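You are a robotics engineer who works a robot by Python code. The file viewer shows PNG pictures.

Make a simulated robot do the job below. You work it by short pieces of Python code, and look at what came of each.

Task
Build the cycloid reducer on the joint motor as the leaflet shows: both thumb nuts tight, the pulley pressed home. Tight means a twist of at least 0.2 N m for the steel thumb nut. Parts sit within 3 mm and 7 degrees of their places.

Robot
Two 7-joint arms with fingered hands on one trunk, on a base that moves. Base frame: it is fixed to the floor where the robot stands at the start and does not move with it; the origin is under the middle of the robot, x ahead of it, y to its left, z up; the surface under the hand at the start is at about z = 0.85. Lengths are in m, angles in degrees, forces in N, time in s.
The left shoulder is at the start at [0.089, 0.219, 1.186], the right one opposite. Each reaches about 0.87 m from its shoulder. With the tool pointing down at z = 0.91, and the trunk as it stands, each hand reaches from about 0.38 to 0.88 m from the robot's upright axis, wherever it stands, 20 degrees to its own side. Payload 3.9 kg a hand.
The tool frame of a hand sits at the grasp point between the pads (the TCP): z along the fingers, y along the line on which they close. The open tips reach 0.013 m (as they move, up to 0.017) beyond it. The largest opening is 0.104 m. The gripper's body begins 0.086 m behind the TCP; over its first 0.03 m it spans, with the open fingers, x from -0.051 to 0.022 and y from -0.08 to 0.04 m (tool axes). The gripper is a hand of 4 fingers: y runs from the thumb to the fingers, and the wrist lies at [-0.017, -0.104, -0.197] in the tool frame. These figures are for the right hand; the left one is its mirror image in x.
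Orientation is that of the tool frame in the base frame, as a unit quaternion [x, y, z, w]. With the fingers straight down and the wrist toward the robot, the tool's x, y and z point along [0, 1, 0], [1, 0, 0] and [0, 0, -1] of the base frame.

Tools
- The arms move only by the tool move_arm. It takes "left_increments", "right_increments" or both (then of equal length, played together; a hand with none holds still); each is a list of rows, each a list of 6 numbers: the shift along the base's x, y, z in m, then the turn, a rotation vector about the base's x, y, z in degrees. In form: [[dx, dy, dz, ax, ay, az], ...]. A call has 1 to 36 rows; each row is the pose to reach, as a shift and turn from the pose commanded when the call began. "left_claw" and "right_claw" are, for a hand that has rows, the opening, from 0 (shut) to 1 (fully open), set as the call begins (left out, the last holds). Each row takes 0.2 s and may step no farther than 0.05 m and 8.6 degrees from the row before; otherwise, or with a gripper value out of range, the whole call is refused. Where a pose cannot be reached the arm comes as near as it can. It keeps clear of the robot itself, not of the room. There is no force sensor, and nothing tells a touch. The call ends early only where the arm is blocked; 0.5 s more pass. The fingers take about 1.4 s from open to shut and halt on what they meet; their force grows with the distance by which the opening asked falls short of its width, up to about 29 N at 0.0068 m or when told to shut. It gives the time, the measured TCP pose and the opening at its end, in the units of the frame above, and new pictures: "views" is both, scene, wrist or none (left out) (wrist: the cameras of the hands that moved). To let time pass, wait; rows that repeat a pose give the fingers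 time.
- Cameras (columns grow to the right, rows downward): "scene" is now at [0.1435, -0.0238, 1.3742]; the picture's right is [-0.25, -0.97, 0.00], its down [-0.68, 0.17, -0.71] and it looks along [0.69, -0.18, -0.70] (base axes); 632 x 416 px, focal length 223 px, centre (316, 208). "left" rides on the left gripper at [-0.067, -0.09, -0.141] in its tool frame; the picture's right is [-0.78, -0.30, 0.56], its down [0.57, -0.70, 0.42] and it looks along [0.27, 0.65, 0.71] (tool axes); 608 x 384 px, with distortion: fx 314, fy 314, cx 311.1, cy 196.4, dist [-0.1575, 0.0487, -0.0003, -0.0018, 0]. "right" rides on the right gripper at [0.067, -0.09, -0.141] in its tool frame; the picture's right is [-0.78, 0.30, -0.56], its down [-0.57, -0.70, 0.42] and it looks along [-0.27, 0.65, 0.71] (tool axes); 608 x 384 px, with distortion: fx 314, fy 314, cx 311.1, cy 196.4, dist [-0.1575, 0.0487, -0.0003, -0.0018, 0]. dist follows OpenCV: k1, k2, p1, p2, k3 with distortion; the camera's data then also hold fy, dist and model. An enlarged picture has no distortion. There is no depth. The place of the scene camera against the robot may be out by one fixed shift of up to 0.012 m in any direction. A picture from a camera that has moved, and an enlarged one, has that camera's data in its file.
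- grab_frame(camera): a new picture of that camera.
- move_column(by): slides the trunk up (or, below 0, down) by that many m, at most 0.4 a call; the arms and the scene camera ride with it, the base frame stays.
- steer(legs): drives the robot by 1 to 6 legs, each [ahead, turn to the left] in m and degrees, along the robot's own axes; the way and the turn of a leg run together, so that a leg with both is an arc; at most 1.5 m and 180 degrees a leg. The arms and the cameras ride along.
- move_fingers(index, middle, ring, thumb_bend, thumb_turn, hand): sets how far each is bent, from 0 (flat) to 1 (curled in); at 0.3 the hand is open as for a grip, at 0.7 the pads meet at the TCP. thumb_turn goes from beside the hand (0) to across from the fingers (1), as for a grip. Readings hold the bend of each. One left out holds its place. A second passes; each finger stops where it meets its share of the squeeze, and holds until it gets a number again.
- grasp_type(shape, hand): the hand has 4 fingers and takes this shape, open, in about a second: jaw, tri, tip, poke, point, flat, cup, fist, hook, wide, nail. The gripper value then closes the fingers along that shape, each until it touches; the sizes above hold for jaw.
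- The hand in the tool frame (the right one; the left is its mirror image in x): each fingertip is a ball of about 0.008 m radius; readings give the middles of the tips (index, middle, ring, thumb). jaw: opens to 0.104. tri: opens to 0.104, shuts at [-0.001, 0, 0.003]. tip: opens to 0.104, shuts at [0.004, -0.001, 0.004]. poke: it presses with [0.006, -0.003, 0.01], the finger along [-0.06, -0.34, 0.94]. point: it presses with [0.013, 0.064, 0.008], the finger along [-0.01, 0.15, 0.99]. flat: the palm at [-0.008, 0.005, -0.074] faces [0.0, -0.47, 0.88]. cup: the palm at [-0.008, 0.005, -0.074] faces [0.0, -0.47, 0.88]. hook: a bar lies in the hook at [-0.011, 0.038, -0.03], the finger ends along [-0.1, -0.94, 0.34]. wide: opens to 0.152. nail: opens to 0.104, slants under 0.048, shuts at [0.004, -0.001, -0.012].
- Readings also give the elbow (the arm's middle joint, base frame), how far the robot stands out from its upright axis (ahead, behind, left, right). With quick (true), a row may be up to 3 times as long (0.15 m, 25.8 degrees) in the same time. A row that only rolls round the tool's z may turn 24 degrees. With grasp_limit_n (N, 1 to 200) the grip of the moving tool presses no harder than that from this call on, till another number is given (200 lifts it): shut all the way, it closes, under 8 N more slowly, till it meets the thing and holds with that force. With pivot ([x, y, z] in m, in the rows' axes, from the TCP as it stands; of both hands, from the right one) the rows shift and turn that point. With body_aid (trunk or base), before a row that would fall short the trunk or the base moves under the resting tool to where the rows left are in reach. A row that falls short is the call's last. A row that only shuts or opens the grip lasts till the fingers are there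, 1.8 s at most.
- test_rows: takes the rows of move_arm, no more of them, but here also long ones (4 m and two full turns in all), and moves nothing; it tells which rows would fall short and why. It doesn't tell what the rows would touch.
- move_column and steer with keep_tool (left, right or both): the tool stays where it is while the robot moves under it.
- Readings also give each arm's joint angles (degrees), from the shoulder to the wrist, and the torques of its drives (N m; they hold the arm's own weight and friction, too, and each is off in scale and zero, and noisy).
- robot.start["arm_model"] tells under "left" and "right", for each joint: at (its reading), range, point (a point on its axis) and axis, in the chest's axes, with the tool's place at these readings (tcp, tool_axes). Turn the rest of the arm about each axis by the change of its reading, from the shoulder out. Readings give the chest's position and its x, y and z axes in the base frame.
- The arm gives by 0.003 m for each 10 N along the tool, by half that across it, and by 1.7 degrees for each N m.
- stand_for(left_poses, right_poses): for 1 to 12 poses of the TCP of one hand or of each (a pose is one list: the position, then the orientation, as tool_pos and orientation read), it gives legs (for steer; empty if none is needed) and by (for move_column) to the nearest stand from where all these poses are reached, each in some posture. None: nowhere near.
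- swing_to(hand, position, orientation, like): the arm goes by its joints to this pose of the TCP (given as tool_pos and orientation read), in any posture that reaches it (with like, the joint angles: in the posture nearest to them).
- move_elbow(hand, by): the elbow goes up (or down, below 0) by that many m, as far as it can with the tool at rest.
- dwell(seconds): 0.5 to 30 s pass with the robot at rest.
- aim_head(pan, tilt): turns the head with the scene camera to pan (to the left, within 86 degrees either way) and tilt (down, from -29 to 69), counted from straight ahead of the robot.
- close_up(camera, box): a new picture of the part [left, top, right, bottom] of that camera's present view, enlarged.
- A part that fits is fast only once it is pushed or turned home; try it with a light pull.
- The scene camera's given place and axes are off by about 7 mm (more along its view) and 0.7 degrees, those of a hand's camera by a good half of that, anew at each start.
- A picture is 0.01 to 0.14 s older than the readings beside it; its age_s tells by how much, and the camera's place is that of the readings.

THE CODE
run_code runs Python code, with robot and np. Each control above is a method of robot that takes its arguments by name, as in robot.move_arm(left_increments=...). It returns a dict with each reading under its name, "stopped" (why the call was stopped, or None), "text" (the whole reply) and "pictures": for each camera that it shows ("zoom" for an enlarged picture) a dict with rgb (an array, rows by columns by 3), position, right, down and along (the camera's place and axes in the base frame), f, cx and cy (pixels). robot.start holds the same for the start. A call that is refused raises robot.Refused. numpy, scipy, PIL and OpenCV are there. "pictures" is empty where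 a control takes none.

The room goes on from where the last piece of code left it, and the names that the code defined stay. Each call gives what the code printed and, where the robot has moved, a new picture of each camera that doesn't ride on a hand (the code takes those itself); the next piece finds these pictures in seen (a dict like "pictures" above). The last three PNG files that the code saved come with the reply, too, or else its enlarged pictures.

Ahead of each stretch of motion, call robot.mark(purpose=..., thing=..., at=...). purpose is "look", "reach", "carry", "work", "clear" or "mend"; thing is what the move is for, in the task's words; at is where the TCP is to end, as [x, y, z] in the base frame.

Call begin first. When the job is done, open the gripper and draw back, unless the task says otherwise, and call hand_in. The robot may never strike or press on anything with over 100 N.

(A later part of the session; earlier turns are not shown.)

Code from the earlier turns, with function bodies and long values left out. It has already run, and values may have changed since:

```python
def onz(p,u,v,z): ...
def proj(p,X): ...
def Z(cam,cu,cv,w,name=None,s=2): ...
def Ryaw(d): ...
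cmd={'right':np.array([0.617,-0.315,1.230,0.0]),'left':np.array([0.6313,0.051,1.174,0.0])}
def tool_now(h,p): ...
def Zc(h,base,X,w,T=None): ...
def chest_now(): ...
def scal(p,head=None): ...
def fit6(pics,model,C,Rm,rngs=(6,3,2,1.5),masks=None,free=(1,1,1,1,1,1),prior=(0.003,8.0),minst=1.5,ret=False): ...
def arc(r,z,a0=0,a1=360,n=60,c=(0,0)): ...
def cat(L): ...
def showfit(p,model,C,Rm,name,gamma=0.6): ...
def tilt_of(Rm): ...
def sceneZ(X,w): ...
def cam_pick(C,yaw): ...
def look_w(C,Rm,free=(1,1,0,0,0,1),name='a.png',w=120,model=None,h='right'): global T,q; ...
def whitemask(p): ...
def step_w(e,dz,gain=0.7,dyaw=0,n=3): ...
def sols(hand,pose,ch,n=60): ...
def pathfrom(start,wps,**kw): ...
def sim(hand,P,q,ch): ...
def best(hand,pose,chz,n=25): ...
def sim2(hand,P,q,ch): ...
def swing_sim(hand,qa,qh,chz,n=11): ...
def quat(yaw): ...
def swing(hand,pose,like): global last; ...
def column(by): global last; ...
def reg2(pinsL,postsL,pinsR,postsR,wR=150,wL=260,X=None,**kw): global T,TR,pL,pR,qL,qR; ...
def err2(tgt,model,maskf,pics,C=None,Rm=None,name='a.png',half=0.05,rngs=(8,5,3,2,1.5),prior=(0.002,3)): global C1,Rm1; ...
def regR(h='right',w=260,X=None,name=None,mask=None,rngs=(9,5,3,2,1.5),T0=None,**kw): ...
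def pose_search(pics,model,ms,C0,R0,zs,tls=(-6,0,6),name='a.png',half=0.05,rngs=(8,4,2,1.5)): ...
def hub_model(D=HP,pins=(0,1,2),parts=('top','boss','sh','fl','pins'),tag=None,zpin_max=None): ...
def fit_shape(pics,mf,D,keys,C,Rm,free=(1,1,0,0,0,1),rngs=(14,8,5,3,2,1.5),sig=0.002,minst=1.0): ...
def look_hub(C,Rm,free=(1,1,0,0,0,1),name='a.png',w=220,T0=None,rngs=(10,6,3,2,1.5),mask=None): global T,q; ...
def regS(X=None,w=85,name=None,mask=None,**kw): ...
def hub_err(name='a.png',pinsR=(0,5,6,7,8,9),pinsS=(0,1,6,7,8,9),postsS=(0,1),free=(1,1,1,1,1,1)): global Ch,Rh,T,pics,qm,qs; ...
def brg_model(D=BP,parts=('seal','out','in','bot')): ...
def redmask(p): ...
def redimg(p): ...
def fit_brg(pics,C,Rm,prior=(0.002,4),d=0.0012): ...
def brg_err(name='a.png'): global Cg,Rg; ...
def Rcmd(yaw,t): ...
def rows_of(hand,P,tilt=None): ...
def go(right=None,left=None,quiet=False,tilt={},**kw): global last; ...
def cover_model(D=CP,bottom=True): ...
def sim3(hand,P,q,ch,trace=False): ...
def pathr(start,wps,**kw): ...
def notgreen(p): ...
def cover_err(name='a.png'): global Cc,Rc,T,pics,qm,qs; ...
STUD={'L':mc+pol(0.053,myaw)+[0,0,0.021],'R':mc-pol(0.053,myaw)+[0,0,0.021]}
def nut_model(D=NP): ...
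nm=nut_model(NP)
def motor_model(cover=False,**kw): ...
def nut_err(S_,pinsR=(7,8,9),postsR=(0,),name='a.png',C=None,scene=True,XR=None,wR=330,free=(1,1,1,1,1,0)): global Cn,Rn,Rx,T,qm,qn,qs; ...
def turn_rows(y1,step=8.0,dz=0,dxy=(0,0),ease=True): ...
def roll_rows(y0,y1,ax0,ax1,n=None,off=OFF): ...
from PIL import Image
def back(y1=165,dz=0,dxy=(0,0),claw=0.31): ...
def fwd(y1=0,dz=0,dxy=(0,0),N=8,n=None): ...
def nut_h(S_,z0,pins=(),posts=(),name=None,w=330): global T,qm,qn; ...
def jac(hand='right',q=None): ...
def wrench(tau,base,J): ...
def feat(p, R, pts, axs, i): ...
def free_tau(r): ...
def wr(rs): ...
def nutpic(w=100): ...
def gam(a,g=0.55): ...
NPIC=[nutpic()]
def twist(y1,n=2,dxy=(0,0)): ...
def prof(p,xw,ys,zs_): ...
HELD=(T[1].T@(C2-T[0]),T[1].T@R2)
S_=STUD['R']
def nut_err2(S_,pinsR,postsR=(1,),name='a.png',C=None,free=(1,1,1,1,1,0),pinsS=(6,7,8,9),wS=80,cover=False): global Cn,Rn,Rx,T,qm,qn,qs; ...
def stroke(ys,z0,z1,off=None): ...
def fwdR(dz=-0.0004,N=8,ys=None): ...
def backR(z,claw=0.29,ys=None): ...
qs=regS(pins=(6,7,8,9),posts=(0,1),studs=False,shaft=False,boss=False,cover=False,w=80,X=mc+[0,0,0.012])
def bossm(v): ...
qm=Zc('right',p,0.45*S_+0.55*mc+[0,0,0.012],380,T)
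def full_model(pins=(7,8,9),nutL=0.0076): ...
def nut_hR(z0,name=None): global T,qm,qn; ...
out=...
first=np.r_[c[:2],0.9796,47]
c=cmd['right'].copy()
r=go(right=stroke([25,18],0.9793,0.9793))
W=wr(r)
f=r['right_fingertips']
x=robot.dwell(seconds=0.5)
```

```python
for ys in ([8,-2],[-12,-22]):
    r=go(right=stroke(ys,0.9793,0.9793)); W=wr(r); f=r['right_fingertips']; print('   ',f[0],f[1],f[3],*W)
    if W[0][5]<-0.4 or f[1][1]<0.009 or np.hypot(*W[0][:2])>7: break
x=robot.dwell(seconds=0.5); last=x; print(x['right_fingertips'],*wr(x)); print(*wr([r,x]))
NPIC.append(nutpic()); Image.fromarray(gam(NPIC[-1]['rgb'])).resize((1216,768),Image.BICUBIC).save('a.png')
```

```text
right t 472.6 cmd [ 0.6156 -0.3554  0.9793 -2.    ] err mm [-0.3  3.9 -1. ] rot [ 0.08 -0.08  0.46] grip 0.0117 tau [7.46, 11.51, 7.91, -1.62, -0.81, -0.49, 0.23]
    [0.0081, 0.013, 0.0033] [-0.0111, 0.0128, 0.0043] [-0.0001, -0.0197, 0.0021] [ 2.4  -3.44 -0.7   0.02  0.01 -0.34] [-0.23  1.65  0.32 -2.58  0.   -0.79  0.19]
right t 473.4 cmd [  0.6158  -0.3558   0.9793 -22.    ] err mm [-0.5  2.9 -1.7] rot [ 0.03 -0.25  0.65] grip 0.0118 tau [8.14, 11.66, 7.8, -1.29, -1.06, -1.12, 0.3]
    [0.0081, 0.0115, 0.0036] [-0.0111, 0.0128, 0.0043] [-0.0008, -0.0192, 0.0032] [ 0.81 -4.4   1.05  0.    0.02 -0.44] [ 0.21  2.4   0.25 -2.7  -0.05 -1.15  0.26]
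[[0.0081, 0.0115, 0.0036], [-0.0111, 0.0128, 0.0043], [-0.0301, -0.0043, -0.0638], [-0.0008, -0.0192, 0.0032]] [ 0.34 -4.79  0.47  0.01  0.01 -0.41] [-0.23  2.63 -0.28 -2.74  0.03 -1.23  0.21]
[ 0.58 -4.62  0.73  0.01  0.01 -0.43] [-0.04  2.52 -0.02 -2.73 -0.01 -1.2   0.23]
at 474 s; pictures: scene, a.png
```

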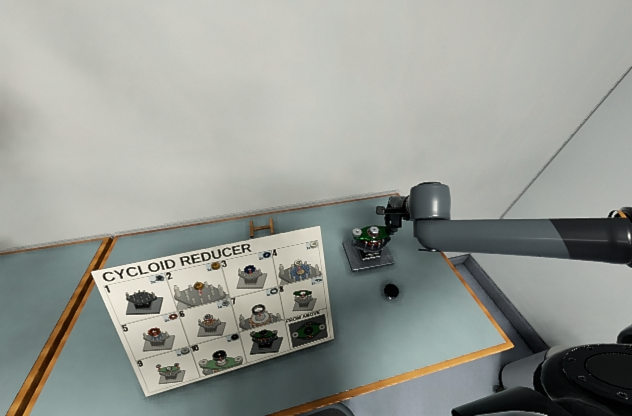

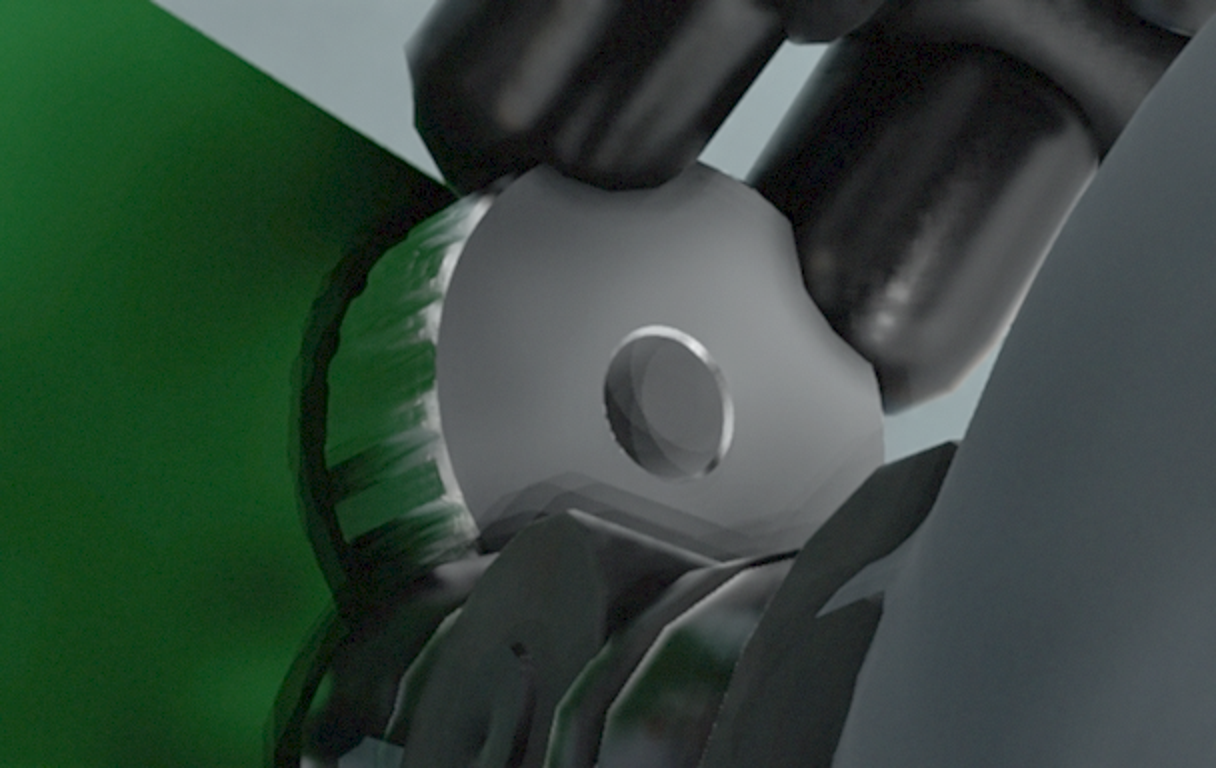

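```python
c=cmd['right'].copy(); OFF=np.array([-0.0022,-0.0015,0]); AXL=np.array([0.6199,-0.2506])
g=np.r_[np.r_[AXL,0.9793]-Ryaw(54)@OFF,54]
robot.mark(purpose='reach',thing='first thumb nut',at=[float(g[0]),float(g[1]),0.977])
P1=pathr(c,[c+[0,0,0.019,2],[0.617,-0.335,1.004,-4],[0.619,-0.27,1.004,38],g+[0,0,0.018,0]],step=0.03,ang=8.3)
P=np.vstack([c+[0,0,0.0002,0],c+[0,0,0.001,0],P1]); print(np.round(P,4))
print(sim3('right',P,np.array(last['right_joint angles'],float),chest_now()))
r=go(right=P,right_claw=0.35); print(*wr(r))
S_=STUD['L']; HELD_=HELD
e=nut_err2(S_,pinsR=(7,8,9),postsR=(0,),cover=False,C=S_+[0,0,0.0078],free=(1,1,1,0,0,0))
out=[fit6([qs],nm,STUD['R']+[0.0003,0.0002,0.0078+z],np.eye(3),rngs=(8,5,3,2,1.5),free=(0,0,1,0,0,0),prior=(0.002,3),minst=1.0) for z in (0,)]; print('right nut',np.round((out[0][0]-STUD['R'])*1e3,2),out[0][2])
```

```text
[[  0.6158  -0.3558   0.9795 -22.    ]
 [  0.6158  -0.3558   0.9803 -22.    ]
 [  0.6158  -0.3558   0.9941 -20.8789]
 [  0.6162  -0.3494   1.0024 -13.7948]
 [  0.6168  -0.3384   1.0039  -6.3449]
 [  0.6173  -0.3276   1.004    1.1051]
 [  0.6178  -0.3162   1.004    8.5551]
 [  0.6183  -0.3043   1.004   16.0051]
 [  0.6186  -0.2923   1.004   23.4551]
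 [  0.6189  -0.2806   1.004   30.9051]
 [  0.619   -0.2695   1.004   38.355 ]
 [  0.619   -0.2591   1.0018  45.805 ]
 [  0.619   -0.2515   0.9988  51.3925]
 [  0.619   -0.2481   0.9973  54.    ]]
(array([ 50.9793,  91.7727, -65.7798, 123.1232,  96.2616, -35.3186, -15.4094]), {'fore': 0.201, 'wrist': 0.201, 'upper': 0.415, 'hand': 0.161, 'cam': 0.142, 'low': 1.305, 'motor': 0.204, 'elb_motor': 0.397, 'up_motor': 0.481, 'elb_leaf': 0.412}, 12, 31)
right t 478.4 cmd [ 0.619  -0.2481  0.9973 54.    ] err mm [-0.5  2.9 -1.2] rot [ 0.25  0.04 -0.  ] grip 0.0374 tau [9.71, 8.12, 8.22, 0.83, -0.5, 0.67, 0.12]
[-0.93 -0.06  0.76 -0.   -0.02 -0.06] [-0.13  0.35 -0.    0.44  0.07 -0.04  0.06]
reg right (117, 128) tool [ 0.6207 -0.2453  0.9932] vs read [ 1.6 -0.9 -2.7] vs cmd [ 1.6  2.8 -4.1] rot [-0.12  0.57 -0.02]
reg scene (151, 181) [ 5.8  5.4 -6.7]
nut top - stud top [0.67 0.02 7.22] collar bottom [ 0.67  0.02 -6.78] [0. 0.] (245, 285) in tool [-0.0012 -0.0037  0.0172]
right nut [0.3  0.2  8.15] (122, 151)
at 478 s; pictures: scene, a.png
```

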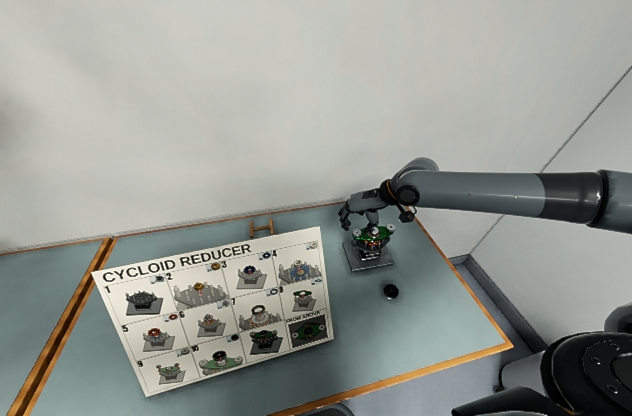

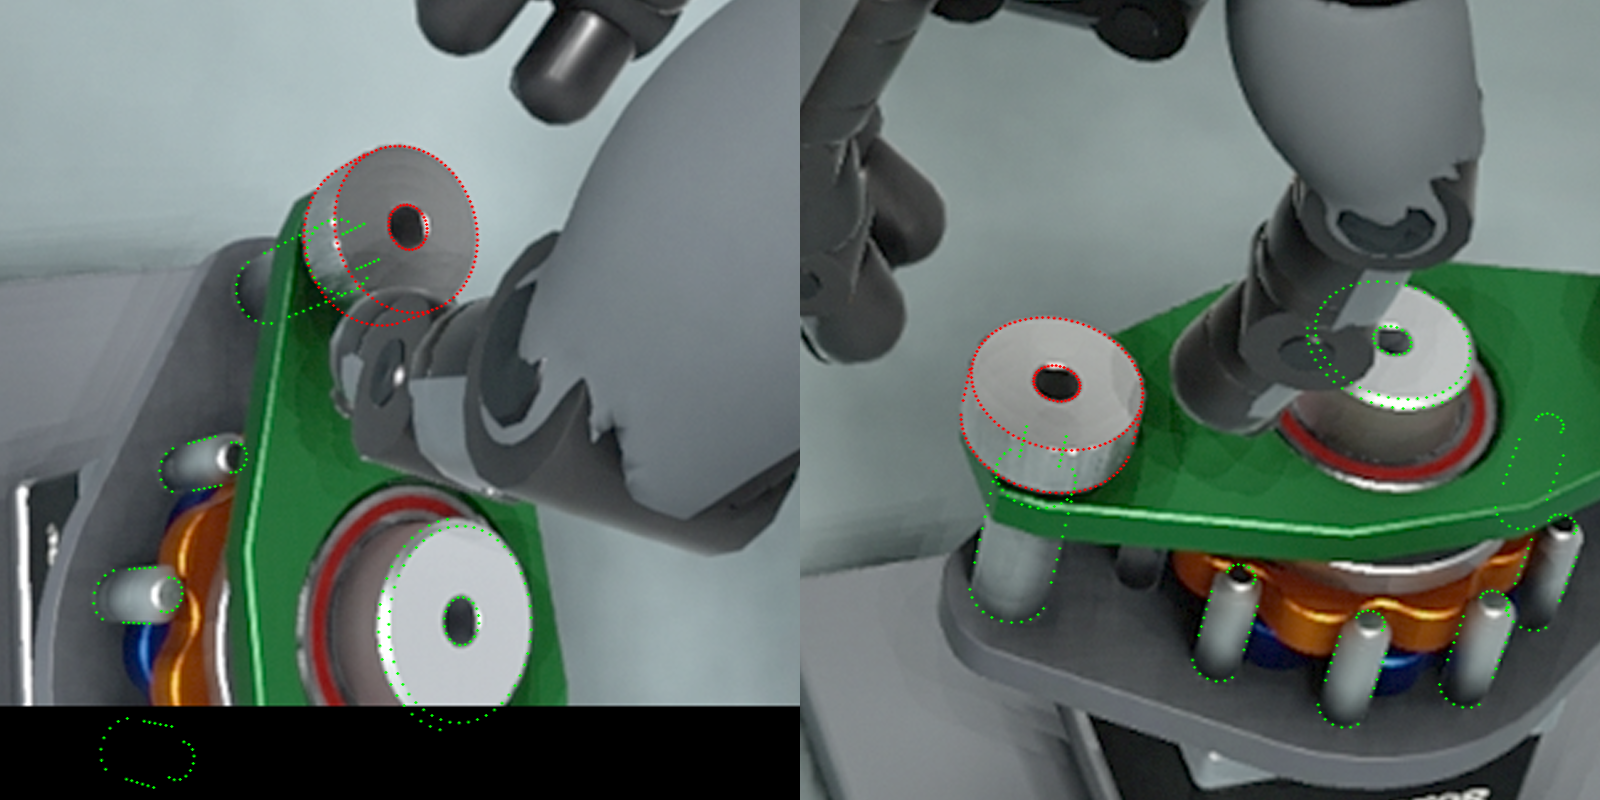

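```python
c=cmd['right'].copy(); g=np.r_[c[0]-0.0005,c[1]-0.0002,0.9795,54]
r=go(right=[np.r_[g[:2],0.989,54],np.r_[g[:2],0.982,54],g]); print(*wr(r))
e=nut_err2(S_,pinsR=(7,8,9),postsR=(0,),cover=False,C=S_+[0,0,0.0078],free=(1,1,1,0,0,0))
```

```text
right t 479.5 cmd [ 0.6185 -0.2483  0.9795 54.    ] err mm [-0.2  3.5 -2.3] rot [ 0.    0.   -0.11] grip 0.0374 tau [9.41, 7.49, 8.37, 0.87, -0.52, 0.75, 0.03]
[ 0.13  0.59 -0.34  0.    0.    0.04] [-0.34 -0.4   0.23  0.2   0.05  0.05 -0.02]
reg right (116, 131) tool [ 0.6177 -0.2454  0.9764] vs read [ 0.3 -0.4 -1.3] vs cmd [-0.8  2.9 -3.1] rot [-0.27  0.43 -0.17]
reg scene (146, 177) [ 3.6  3.5 -5.7]
nut top - stud top [0.44 0.11 7.67] collar bottom [ 0.44  0.11 -6.33] [0. 0.] (214, 277) in tool [-0.0032 -0.002  -0.    ]
at 480 s; pictures: scene, a.png
```

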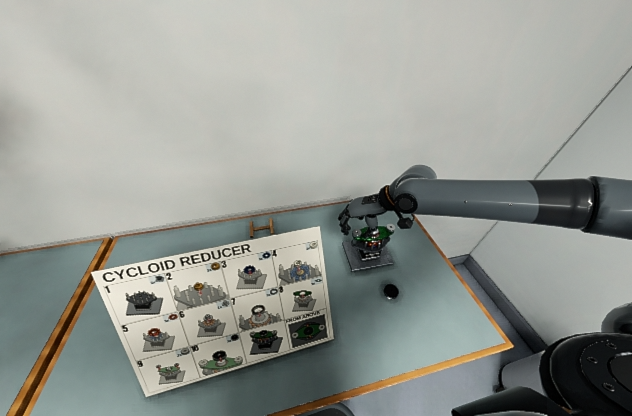

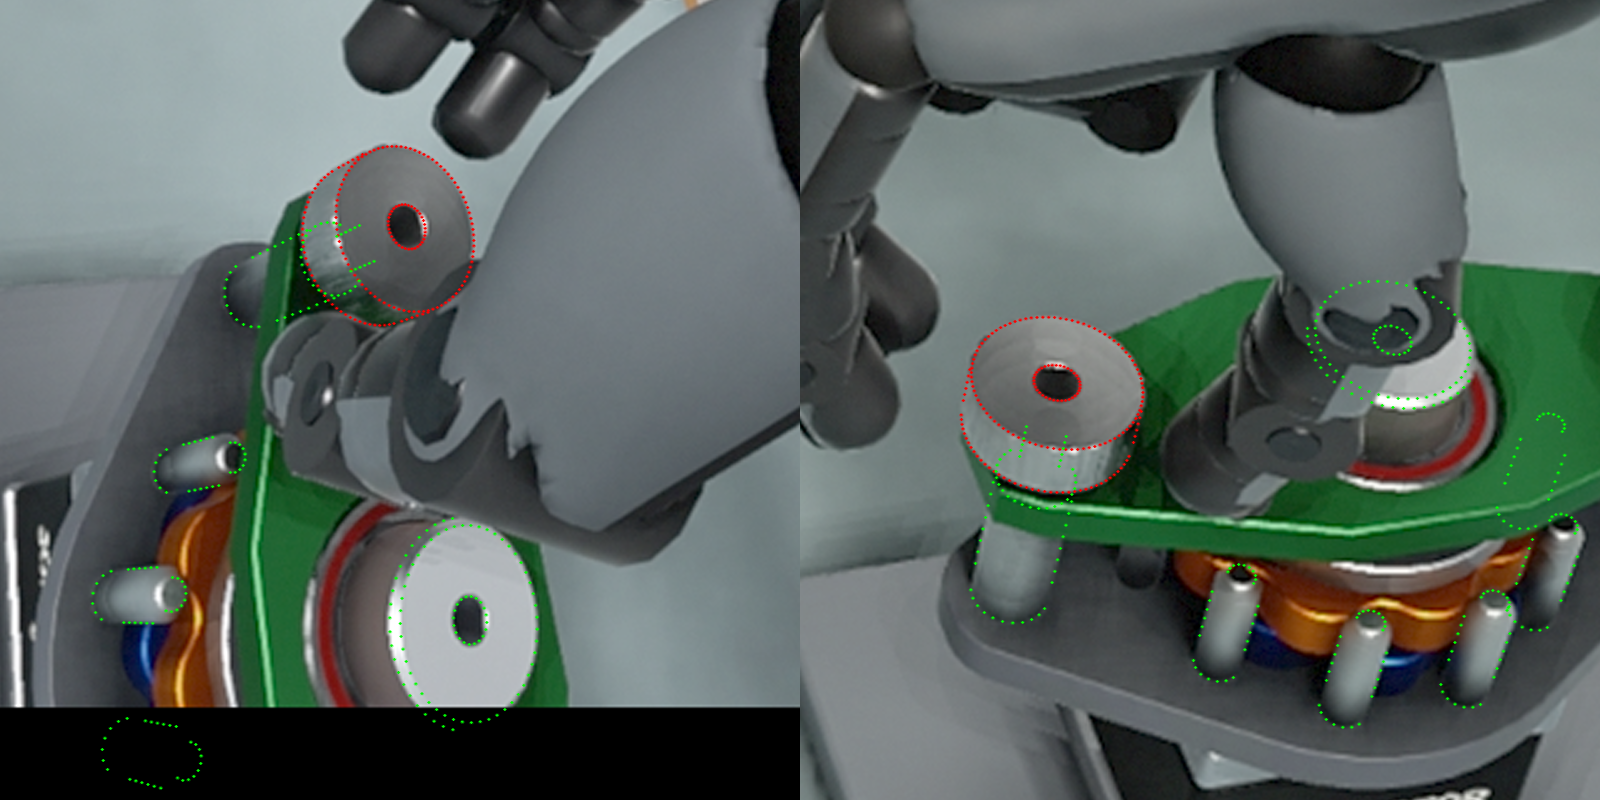

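```python
robot.mark(purpose='work',thing='first thumb nut',at=[0.6195,-0.249,0.977])
OFF=np.array([-0.0026,-0.0018,0])
r=go(right=[cmd['right'].copy()],right_claw=0,grasp_limit_n=200); print(r['right_fingertips'],r['right_bend'],*wr(r))
c=cmd['right'].copy(); a0=c[:3]+Ryaw(c[3])@OFF
r=go(right=np.vstack([c,c,roll_rows(54,32,a0,a0,3)])); W=wr(r); f=r['right_fingertips']; print('   ',f[0],f[1],f[3],*W)
for y in (17,3):
    if W[0][5]<-0.4 or f[1][1]<0.009 or np.hypot(*W[0][:2])>7: break
    r=twist(y); W=wr(r); f=r['right_fingertips']; print('   ',f[0],f[1],f[3],*W)
x=robot.dwell(seconds=0.5); last=x; print(x['right_fingertips'],*wr(x)); print(*wr([r,x]))
NPIC.append(nutpic()); Image.fromarray(gam(NPIC[-1]['rgb'])).resize((1216,768),Image.BICUBIC).save('a.png')
sp=sceneZ(np.array([0.48,-0.315,0.86]),50); Image.fromarray(gam(sp['rgb'],0.6)).resize((1264,832),Image.BICUBIC).save('b.png')
sl=sceneZ(np.array([0.43,0.10,0.90]),70); Image.fromarray(sl['rgb']).resize((1264,832),Image.BICUBIC).save('c.png')
```

```text
right t 481.6 cmd [ 0.6185 -0.2483  0.9795 54.    ] err mm [-0.6  3.8 -2.3] rot [ 0.18  0.18 -0.11] grip 0.0163 tau [10.4, 9.6, 9.07, -0.7, -0.99, 0.79, -0.08]
[[0.0074, 0.0123, 0.0042], [-0.011, 0.0145, 0.0036], [-0.0299, -0.0073, -0.0607], [-0.0001, -0.0202, 0.0033]] [0.68, 0.65, 1.0, 0.61, 1.0] [ 1.19 -2.48  1.86  0.02 -0.01  0.06] [ 0.62  1.71  0.93 -1.31 -0.42  0.1  -0.13]
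right t 483.0 cmd [ 0.6205 -0.2503  0.9795 32.    ] err mm [-3.1  6.7 -1.4] rot [0.16 0.04 0.61] grip 0.013 tau [9.42, 11.89, 8.86, -2.31, -1.56, -0.03, 0.01]
    [0.0082, 0.0112, 0.0029] [-0.011, 0.0145, 0.0036] [-0.0048, -0.019, 0.0024] [ 3.67 -5.86  1.31  0.01 -0.03 -0.22] [ 0.33  3.85  0.95 -3.63 -0.76 -0.71 -0.05]
right t 484.1 cmd [ 0.6215 -0.2528  0.9795 17.    ] err mm [-2.1  8.1 -1.1] rot [ 0.41 -0.02  0.98] grip 0.0131 tau [8.64, 13.1, 9.0, -2.85, -1.32, -1.3, 0.01]
    [0.0084, 0.0117, 0.0034] [-0.0112, 0.0141, 0.0037] [-0.0053, -0.0184, 0.0016] [ 0.73 -8.98  3.05  0.04  0.02 -0.29] [-0.14  5.02  1.2  -4.45 -0.41 -1.71 -0.05]
[[0.0081, 0.0111, 0.0033], [-0.0112, 0.0141, 0.0037], [-0.0306, -0.0044, -0.064], [0.0049, -0.018, 0.0022]] [ 1.54 -9.96  2.98 -0.02 -0.03 -0.31] [-0.07  5.51  0.89 -4.8  -0.72 -1.95 -0.1 ]
[ 1.12 -9.46  3.01  0.01 -0.   -0.3 ] [-0.12  5.27  1.04 -4.61 -0.56 -1.83 -0.08]
at 485 s; pictures: scene, a.png, b.png, c.png
```

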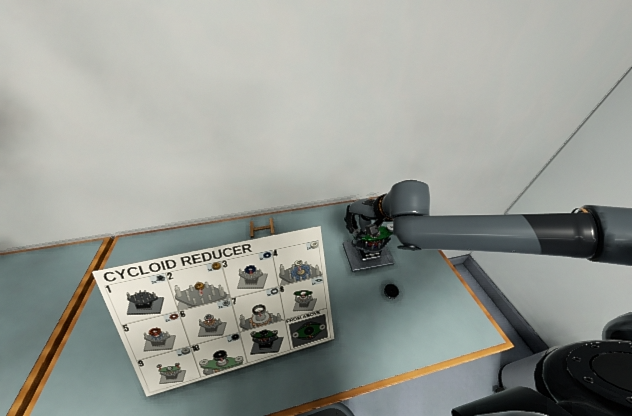

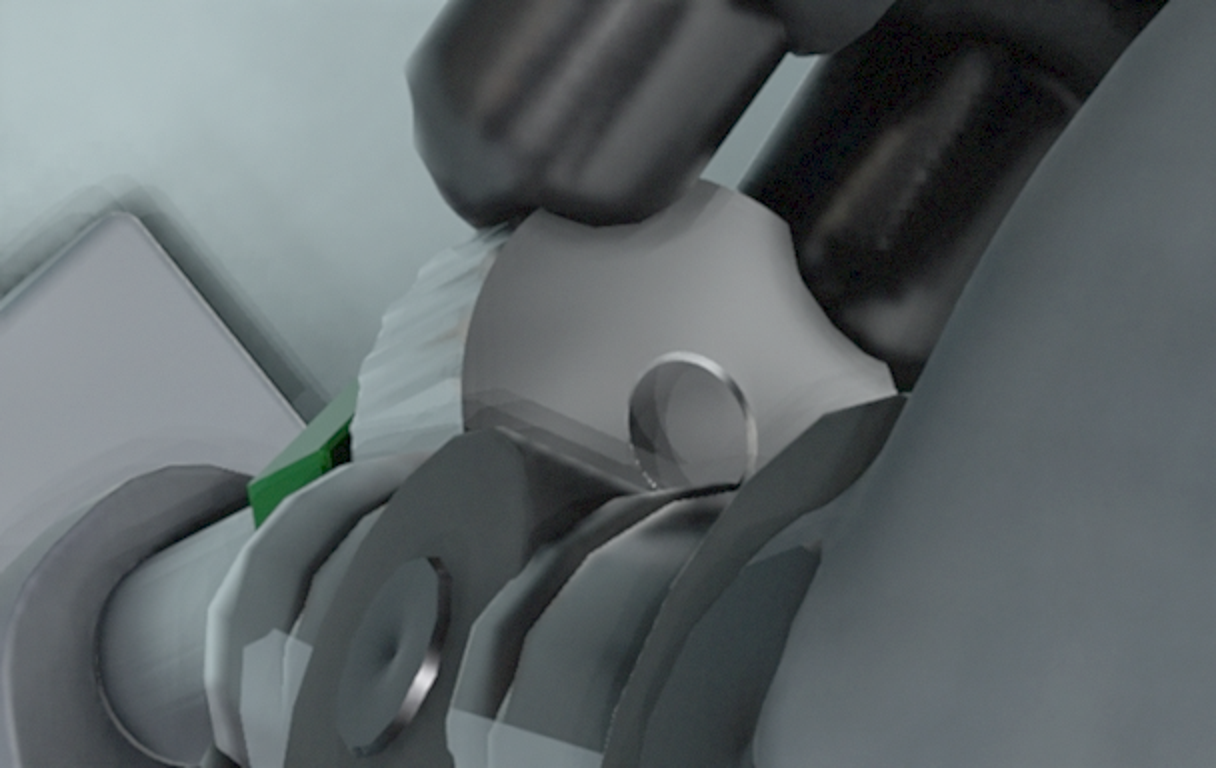

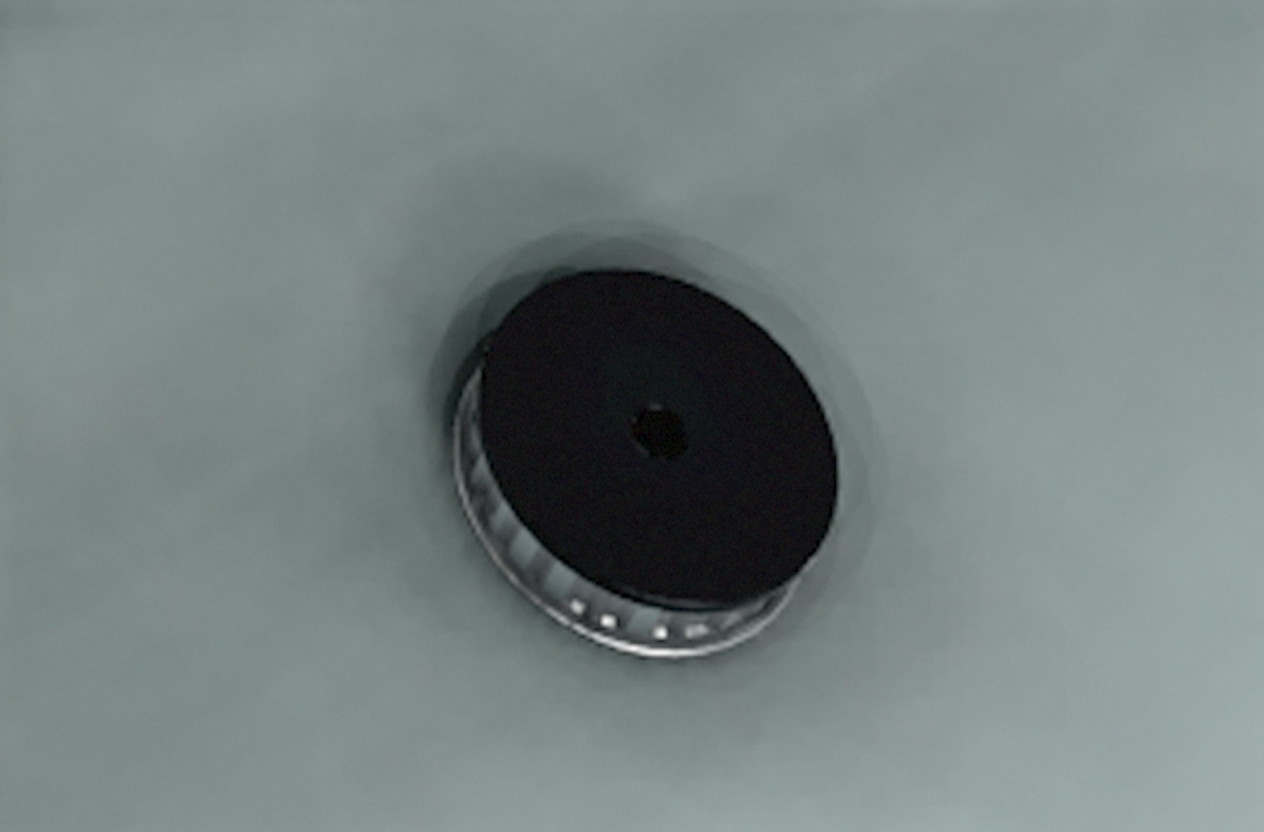

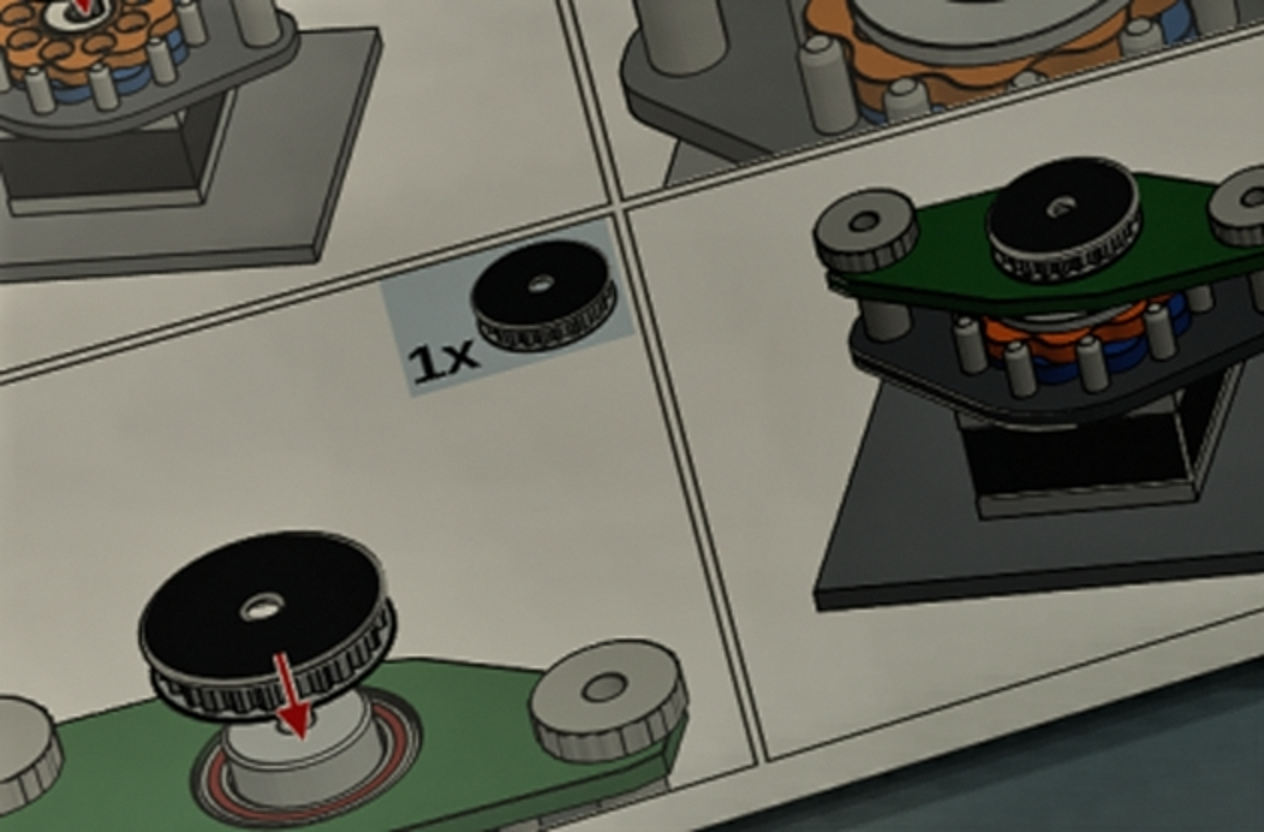

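```python
PD=dict(r=0.020,h=0.013,rh=0.0032,rb=0.020)
def pulley_model(D=PD):
    """origin: middle of the top face"""
    def m(v):
        az=np.degrees(np.arctan2(v[1],v[0]))
        return cat([arc(D['r'],0,az+75,az+286,90),arc(D['r'],-0.0012,az-75,az+76,50),arc(D['rb'],-D['h'],az-70,az+71,70),arc(D['rh'],0,n=30)])
    return m
sp=sceneZ(np.array([0.48,-0.315,0.86]),45); u,v=proj(sp,np.array([0.48,-0.315,0.863]))[0]
g_=sp['rgb'].astype(float).mean(2); mk=g_<25; vv,uu=np.nonzero(mk); C0=onz(sp,uu.mean(),vv.mean(),0.863); print(C0)
res=[]
for h in (0.011,0.012,0.013,0.014,0.015):
    for rr in (0.019,0.0195,0.02,0.0205,0.021):
        D=dict(r=rr,h=h,rh=0.0032,rb=rr); C,_,info=fit6([sp],pulley_model(D),onz(sp,uu.mean(),vv.mean(),0.85+h),np.eye(3),rngs=(8,5,3,2,1.5),free=(1,1,0,0,0,0),prior=(0.005,3),minst=0.5); res.append((info[0],h,rr,C))
res.sort(key=lambda t:-t[0]); print(res[:5])
_,h,rr,Cp=res[0]; PD.update(r=rr,h=h,rb=rr); pm=pulley_model(PD); showfit(sp,pm,Cp,np.eye(3),'a.png',gamma=0.5)
sl=sceneZ(np.array([0.415,0.115,0.885]),60); Image.fromarray(gam(sl['rgb'],0.7)).resize((1264,832),Image.BICUBIC).save('b.png')
ps=scal(robot.grab_frame(camera='scene')['pictures']['scene']); z3=Z('scene',290,340,90); Image.fromarray(gam(z3['rgb'],0.7)).resize((1264,832),Image.BICUBIC).save('c.png')
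```

```text
[ 0.4763 -0.3136  0.863 ]
[(83, 0.012, 0.02, array([ 0.4768, -0.3156,  0.862 ])), (82, 0.011, 0.02, array([ 0.4772, -0.3161,  0.861 ])), (75, 0.013, 0.02, array([ 0.4764, -0.3151,  0.863 ])), (73, 0.011, 0.0195, array([ 0.4769, -0.3157,  0.861 ])), (72, 0.014, 0.02, array([ 0.476 , -0.3146,  0.864 ]))]
at 485 s; pictures: a.png, b.png, c.png
```

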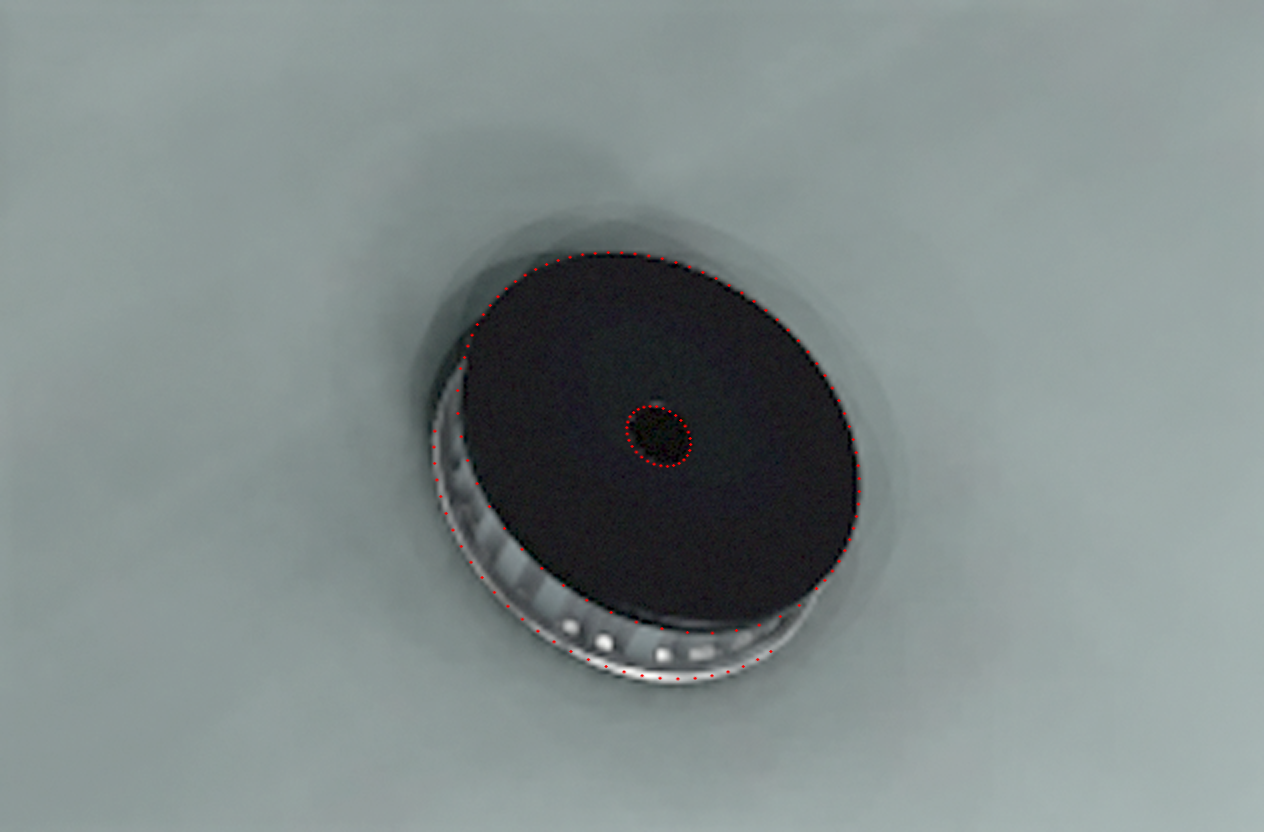

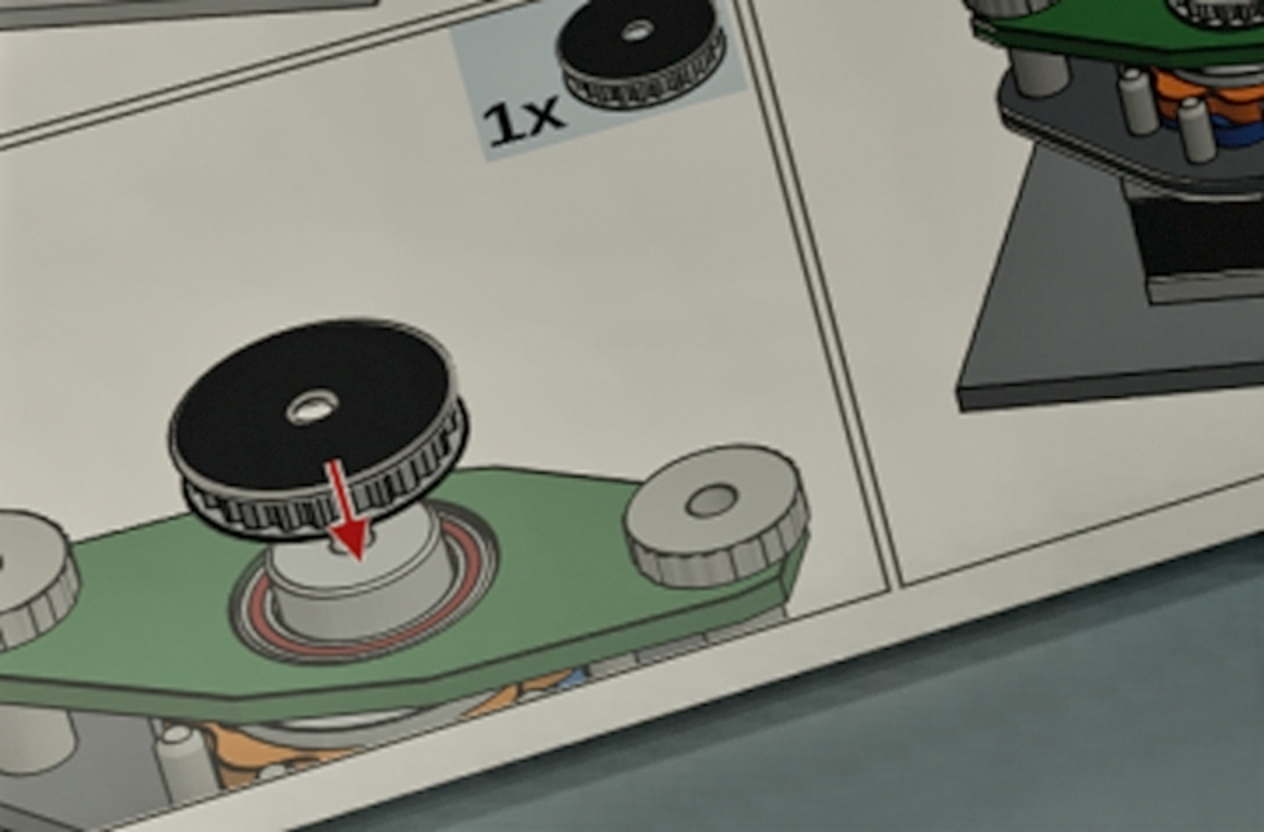

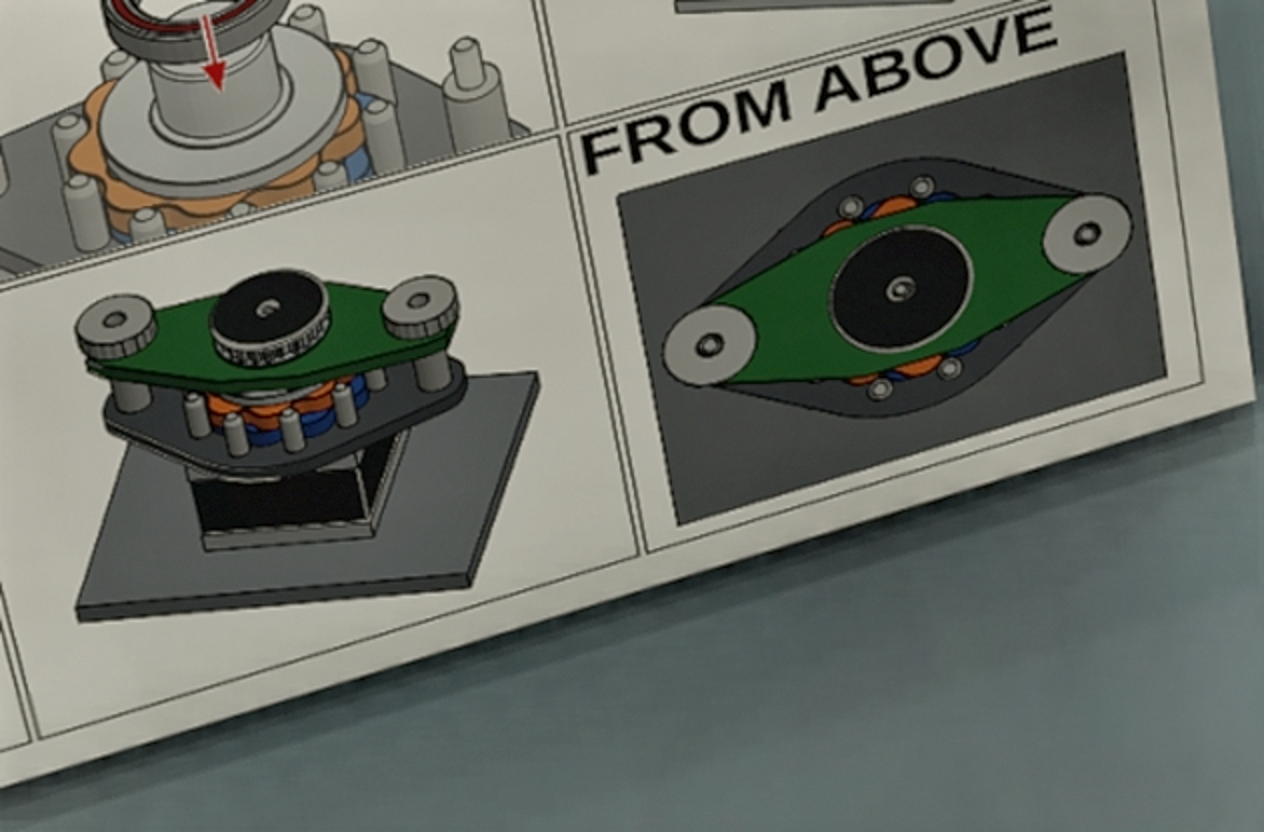

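```python
q0=np.array(last['right_joint angles'],float); ch=chest_now(); c=cmd['right'].copy(); print(q0)
for yw in (0,20,35,50):
    P1=pathr(c,[c+[0,0,0.024,0],[0.56,-0.28,1.005,17+(yw-17)*0.4],[0.495,-0.308,0.96,17+(yw-17)*0.85],[0.4785,-0.316,0.89,yw],[0.4785,-0.316,0.863,yw]],step=0.035)
    o=sim3('right',P1,q0,ch); print(yw,o)
    if o:
        s=P1[-1]; P2=pathr(s,[s+[0,0,0.04,0],[0.505,-0.312,0.98,yw],[0.58,-0.305,1.012,yw],[0.617,-0.303,0.994,yw]],step=0.03); print('    ',sim3('right',P2,o[0],ch))
yw=35
P1=pathr(c,[c+[0,0,0.024,0],[0.56,-0.28,1.005,17+(yw-17)*0.4],[0.495,-0.308,0.96,17+(yw-17)*0.85],[0.4785,-0.316,0.89,yw],[0.4785,-0.316,0.863,yw]],step=0.035)
t=robot.test_rows(right_increments=rows_of('right',P1)); print(t['text'])
```

```text
[ 39.8  89.8 -66.2 130.1  40.4 -39.4  57.1]
0 (array([ -4.382 ,  95.6718, -55.9742, 130.6674, -12.4199, -36.241 , 102.2378]), {'fore': 0.184, 'wrist': 0.184, 'upper': 0.416, 'hand': 0.161, 'cam': 0.107, 'low': 1.269, 'motor': 0.219, 'elb_motor': 0.395, 'up_motor': 0.485, 'elb_leaf': 0.413}, 0, 29)
     (array([  8.7289,  84.5625, -30.1813, 130.5629,  38.8348, -54.7746,  60.9873]), {'fore': 0.197, 'wrist': 0.197, 'upper': 0.423, 'hand': 0.198, 'cam': 0.123, 'low': 1.234, 'motor': 0.218, 'elb_motor': 0.39, 'up_motor': 0.484, 'elb_leaf': 0.423}, 0, 29)
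20 (array([ 27.2109, 101.8193, -87.9705, 123.3185, -34.3326, -15.334 , 113.8022]), {'fore': 0.184, 'wrist': 0.184, 'upper': 0.416, 'hand': 0.161, 'cam': 0.107, 'low': 1.298, 'motor': 0.219, 'elb_motor': 0.395, 'up_motor': 0.485, 'elb_leaf': 0.413}, 1, 14)
     (array([ 30.6562,  98.3985, -55.1768, 129.0045,  54.5403, -32.3594,  42.0713]), {'fore': 0.224, 'wrist': 0.224, 'upper': 0.418, 'hand': 0.2, 'cam': 0.161, 'low': 1.315, 'motor': 0.221, 'elb_motor': 0.424, 'up_motor': 0.499, 'elb_leaf': 0.443}, 2, 13)
35 (array([  0.8681,  99.3912, -57.1552, 118.4516, -31.9586,  -0.5576,  98.356 ]), {'fore': 0.184, 'wrist': 0.184, 'upper': 0.416, 'hand': 0.161, 'cam': 0.107, 'low': 1.296, 'motor': 0.219, 'elb_motor': 0.395, 'up_motor': 0.485, 'elb_leaf': 0.413}, 1, 0)
     (array([-62.1367, 129.7652,  24.875 , 106.1682, -10.7248,  12.2964, 108.9244]), {'fore': 0.307, 'wrist': 0.27, 'upper': 0.417, 'hand': 0.199, 'cam': 0.189, 'low': 1.312, 'motor': 0.216, 'elb_motor': 0.445, 'up_motor': 0.51, 'elb_leaf': 0.45}, 4, 0)
50 (array([ 25.172 , 102.132 , -76.5142, 130.1248,  67.8794,  -6.3323,  -7.3684]), {'fore': 0.184, 'wrist': 0.184, 'upper': 0.416, 'hand': 0.161, 'cam': 0.107, 'low': 1.298, 'motor': 0.219, 'elb_motor': 0.395, 'up_motor': 0.485, 'elb_leaf': 0.413}, 2, 6)
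     (array([ 47.9933,  97.0037, -64.7939, 119.9964, 104.9511, -33.5686, -23.8724]), {'fore': 0.243, 'wrist': 0.243, 'upper': 0.415, 'hand': 0.197, 'cam': 0.217, 'low': 1.328, 'motor': 0.236, 'elb_motor': 0.421, 'up_motor': 0.495, 'elb_leaf': 0.439}, 5, 7)
every row is in reach
right fingertips at the last pose, as now bent (base frame): [[0.482, -0.301, 0.859], [0.496, -0.315, 0.858], [0.492, -0.341, 0.926], [0.46, -0.32, 0.86]]
at 485 s; pictures: scene
```

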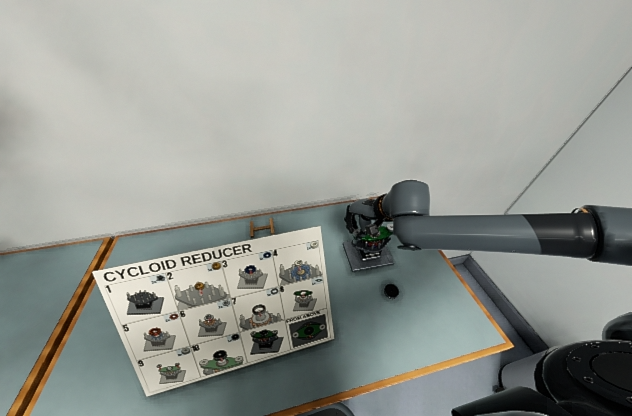

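```python
for yw in (-25,-10,65,75,85,95):
    P1=pathr(c,[c+[0,0,0.024,3],[0.565,-0.28,1.005,17+(yw-17)*0.55],[0.50,-0.308,0.96,17+(yw-17)*0.92],[0.4785,-0.316,0.89,yw],[0.4785,-0.316,0.863,yw]],step=0.035)
    o=sim3('right',P1,q0,ch); print(yw,len(P1),None if o is None else (np.round(o[0]),o[1]['cam'],o[1]['fore'],o[2:]))
    if o:
        s=P1[-1]; ye=45 if yw>40 else 10
        P2=pathr(s,[s+[0,0,0.04,0],[0.508,-0.312,0.975,yw+(ye-yw)*0.15],[0.58,-0.305,1.012,yw+(ye-yw)*0.7],[0.617,-0.303,0.994,ye]],step=0.03); o2=sim3('right',P2,o[0],ch); print('    ',len(P2),None if o2 is None else (np.round(o2[0]),o2[1]['cam'],o2[1]['fore'],o2[2:]))
```

```text
-25 11 (array([-32.,  38., -19., 132., -10., -66.,  61.]), 0.112, 0.185, (0, 38))
     10 (array([ -1.,  47.,  -6., 128.,  37., -75.,  21.]), 0.121, 0.189, (0, 68))
-10 10 (array([-21.,  83., -37., 132.,  -5., -48.,  92.]), 0.112, 0.186, (0, 38))
     10 (array([-49., 136.,  11., 120.,  16., -13., 108.]), 0.141, 0.254, (1, 13))
65 11 (array([ 38., 100., -80., 125., 118., -20., -62.]), 0.11, 0.185, (8, 20))
     10 (array([ 50.,  98., -69., 122.,  98., -30., -14.]), 0.208, 0.238, (11, 21))
75 12 (array([ 39.,  98., -77., 121., 125., -29., -75.]), 0.11, 0.185, (10, 27))
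     10 (array([ 51.,  98., -69., 122.,  98., -30., -14.]), 0.208, 0.238, (15, 30))
85 13 (array([ 39.,  95., -75., 118., 127., -37., -84.]), 0.11, 0.186, (12, 28))
     10 (array([ 51.,  98., -70., 122.,  98., -30., -14.]), 0.208, 0.238, (19, 30))
95 14 (array([ 39.,  93., -73., 115., 126., -45., -91.]), 0.111, 0.186, (13, 29))
     11 (array([ 51.,  98., -70., 122.,  98., -30., -14.]), 0.208, 0.238, (21, 30))
at 485 s; pictures: none, as the robot has not moved
```

```python
yw=85; c=cmd['right'].copy()
robot.mark(purpose='reach',thing='pulley',at=[0.4766,-0.3153,0.863])
s=c+[0,0.001,0.003,0]
P1=pathr(s,[s+[0,0,0.022,3],[0.565,-0.28,1.006,17+(yw-17)*0.55],[0.497,-0.309,0.96,17+(yw-17)*0.92],[0.4778,-0.3157,0.89,yw]],step=0.035)
P=np.vstack([c+[0,0.001,0.0003,0],s,P1]); print(np.round(P,3))
r=go(right=P,right_claw=0.54); print(r['right_joint angles'],r['right_fingertips'],*wr(r))
p=robot.grab_frame(camera='right')['pictures']['right']; T=tool_now('right',p); q=Zc('right',p,Cp,170,T)
Image.fromarray(gam(q['rgb'],0.5)).resize((1216,768),Image.BICUBIC).save('a.png')
C1,R1=look_w(Cp,np.eye(3),free=(1,1,0,0,0,0),name='b.png',w=170,model=pm)
```

```text
[[ 0.621 -0.252  0.98  17.   ]
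 [ 0.621 -0.252  0.982 17.   ]
 [ 0.621 -0.252  1.001 18.986]
 [ 0.617 -0.254  1.005 26.636]
 [ 0.605 -0.26   1.006 34.367]
 [ 0.59  -0.268  1.006 42.098]
 [ 0.575 -0.275  1.006 49.829]
 [ 0.558 -0.283  1.005 57.559]
 [ 0.539 -0.292  0.997 65.29 ]
 [ 0.517 -0.301  0.982 73.021]
 [ 0.496 -0.309  0.958 79.919]
 [ 0.484 -0.314  0.927 83.441]
 [ 0.479 -0.315  0.902 84.748]
 [ 0.478 -0.316  0.89  85.   ]]
right t 487.9 cmd [ 0.4778 -0.3157  0.89   85.    ] err mm [-0.5  3.3 -0.8] rot [ 0.    0.   -0.16] grip 0.0557 tau [7.29, 10.33, 6.45, 1.18, 0.01, 0.0, 0.11]
[37.1, 98.4, -70.2, 121.6, 126.3, -38.4, -80.8] [[0.0101, 0.0347, 0.0043], [-0.0108, 0.0355, 0.0044], [-0.0299, -0.0074, -0.054], [0.0001, -0.0361, 0.0027]] [-0.18 -0.7   2.27 -0.02  0.   -0.05] [ 0.86  0.72  0.22  0.17 -0.04 -0.01  0.07]
tool [ 0.4776 -0.3124  0.888 ] part [ 0.4782 -0.3149  0.862 ] (array([0., 0.]), 0.0) (71, 79) in tool [-0.0008 -0.0024  0.026 ]
at 488 s; pictures: scene, a.png, b.png
```

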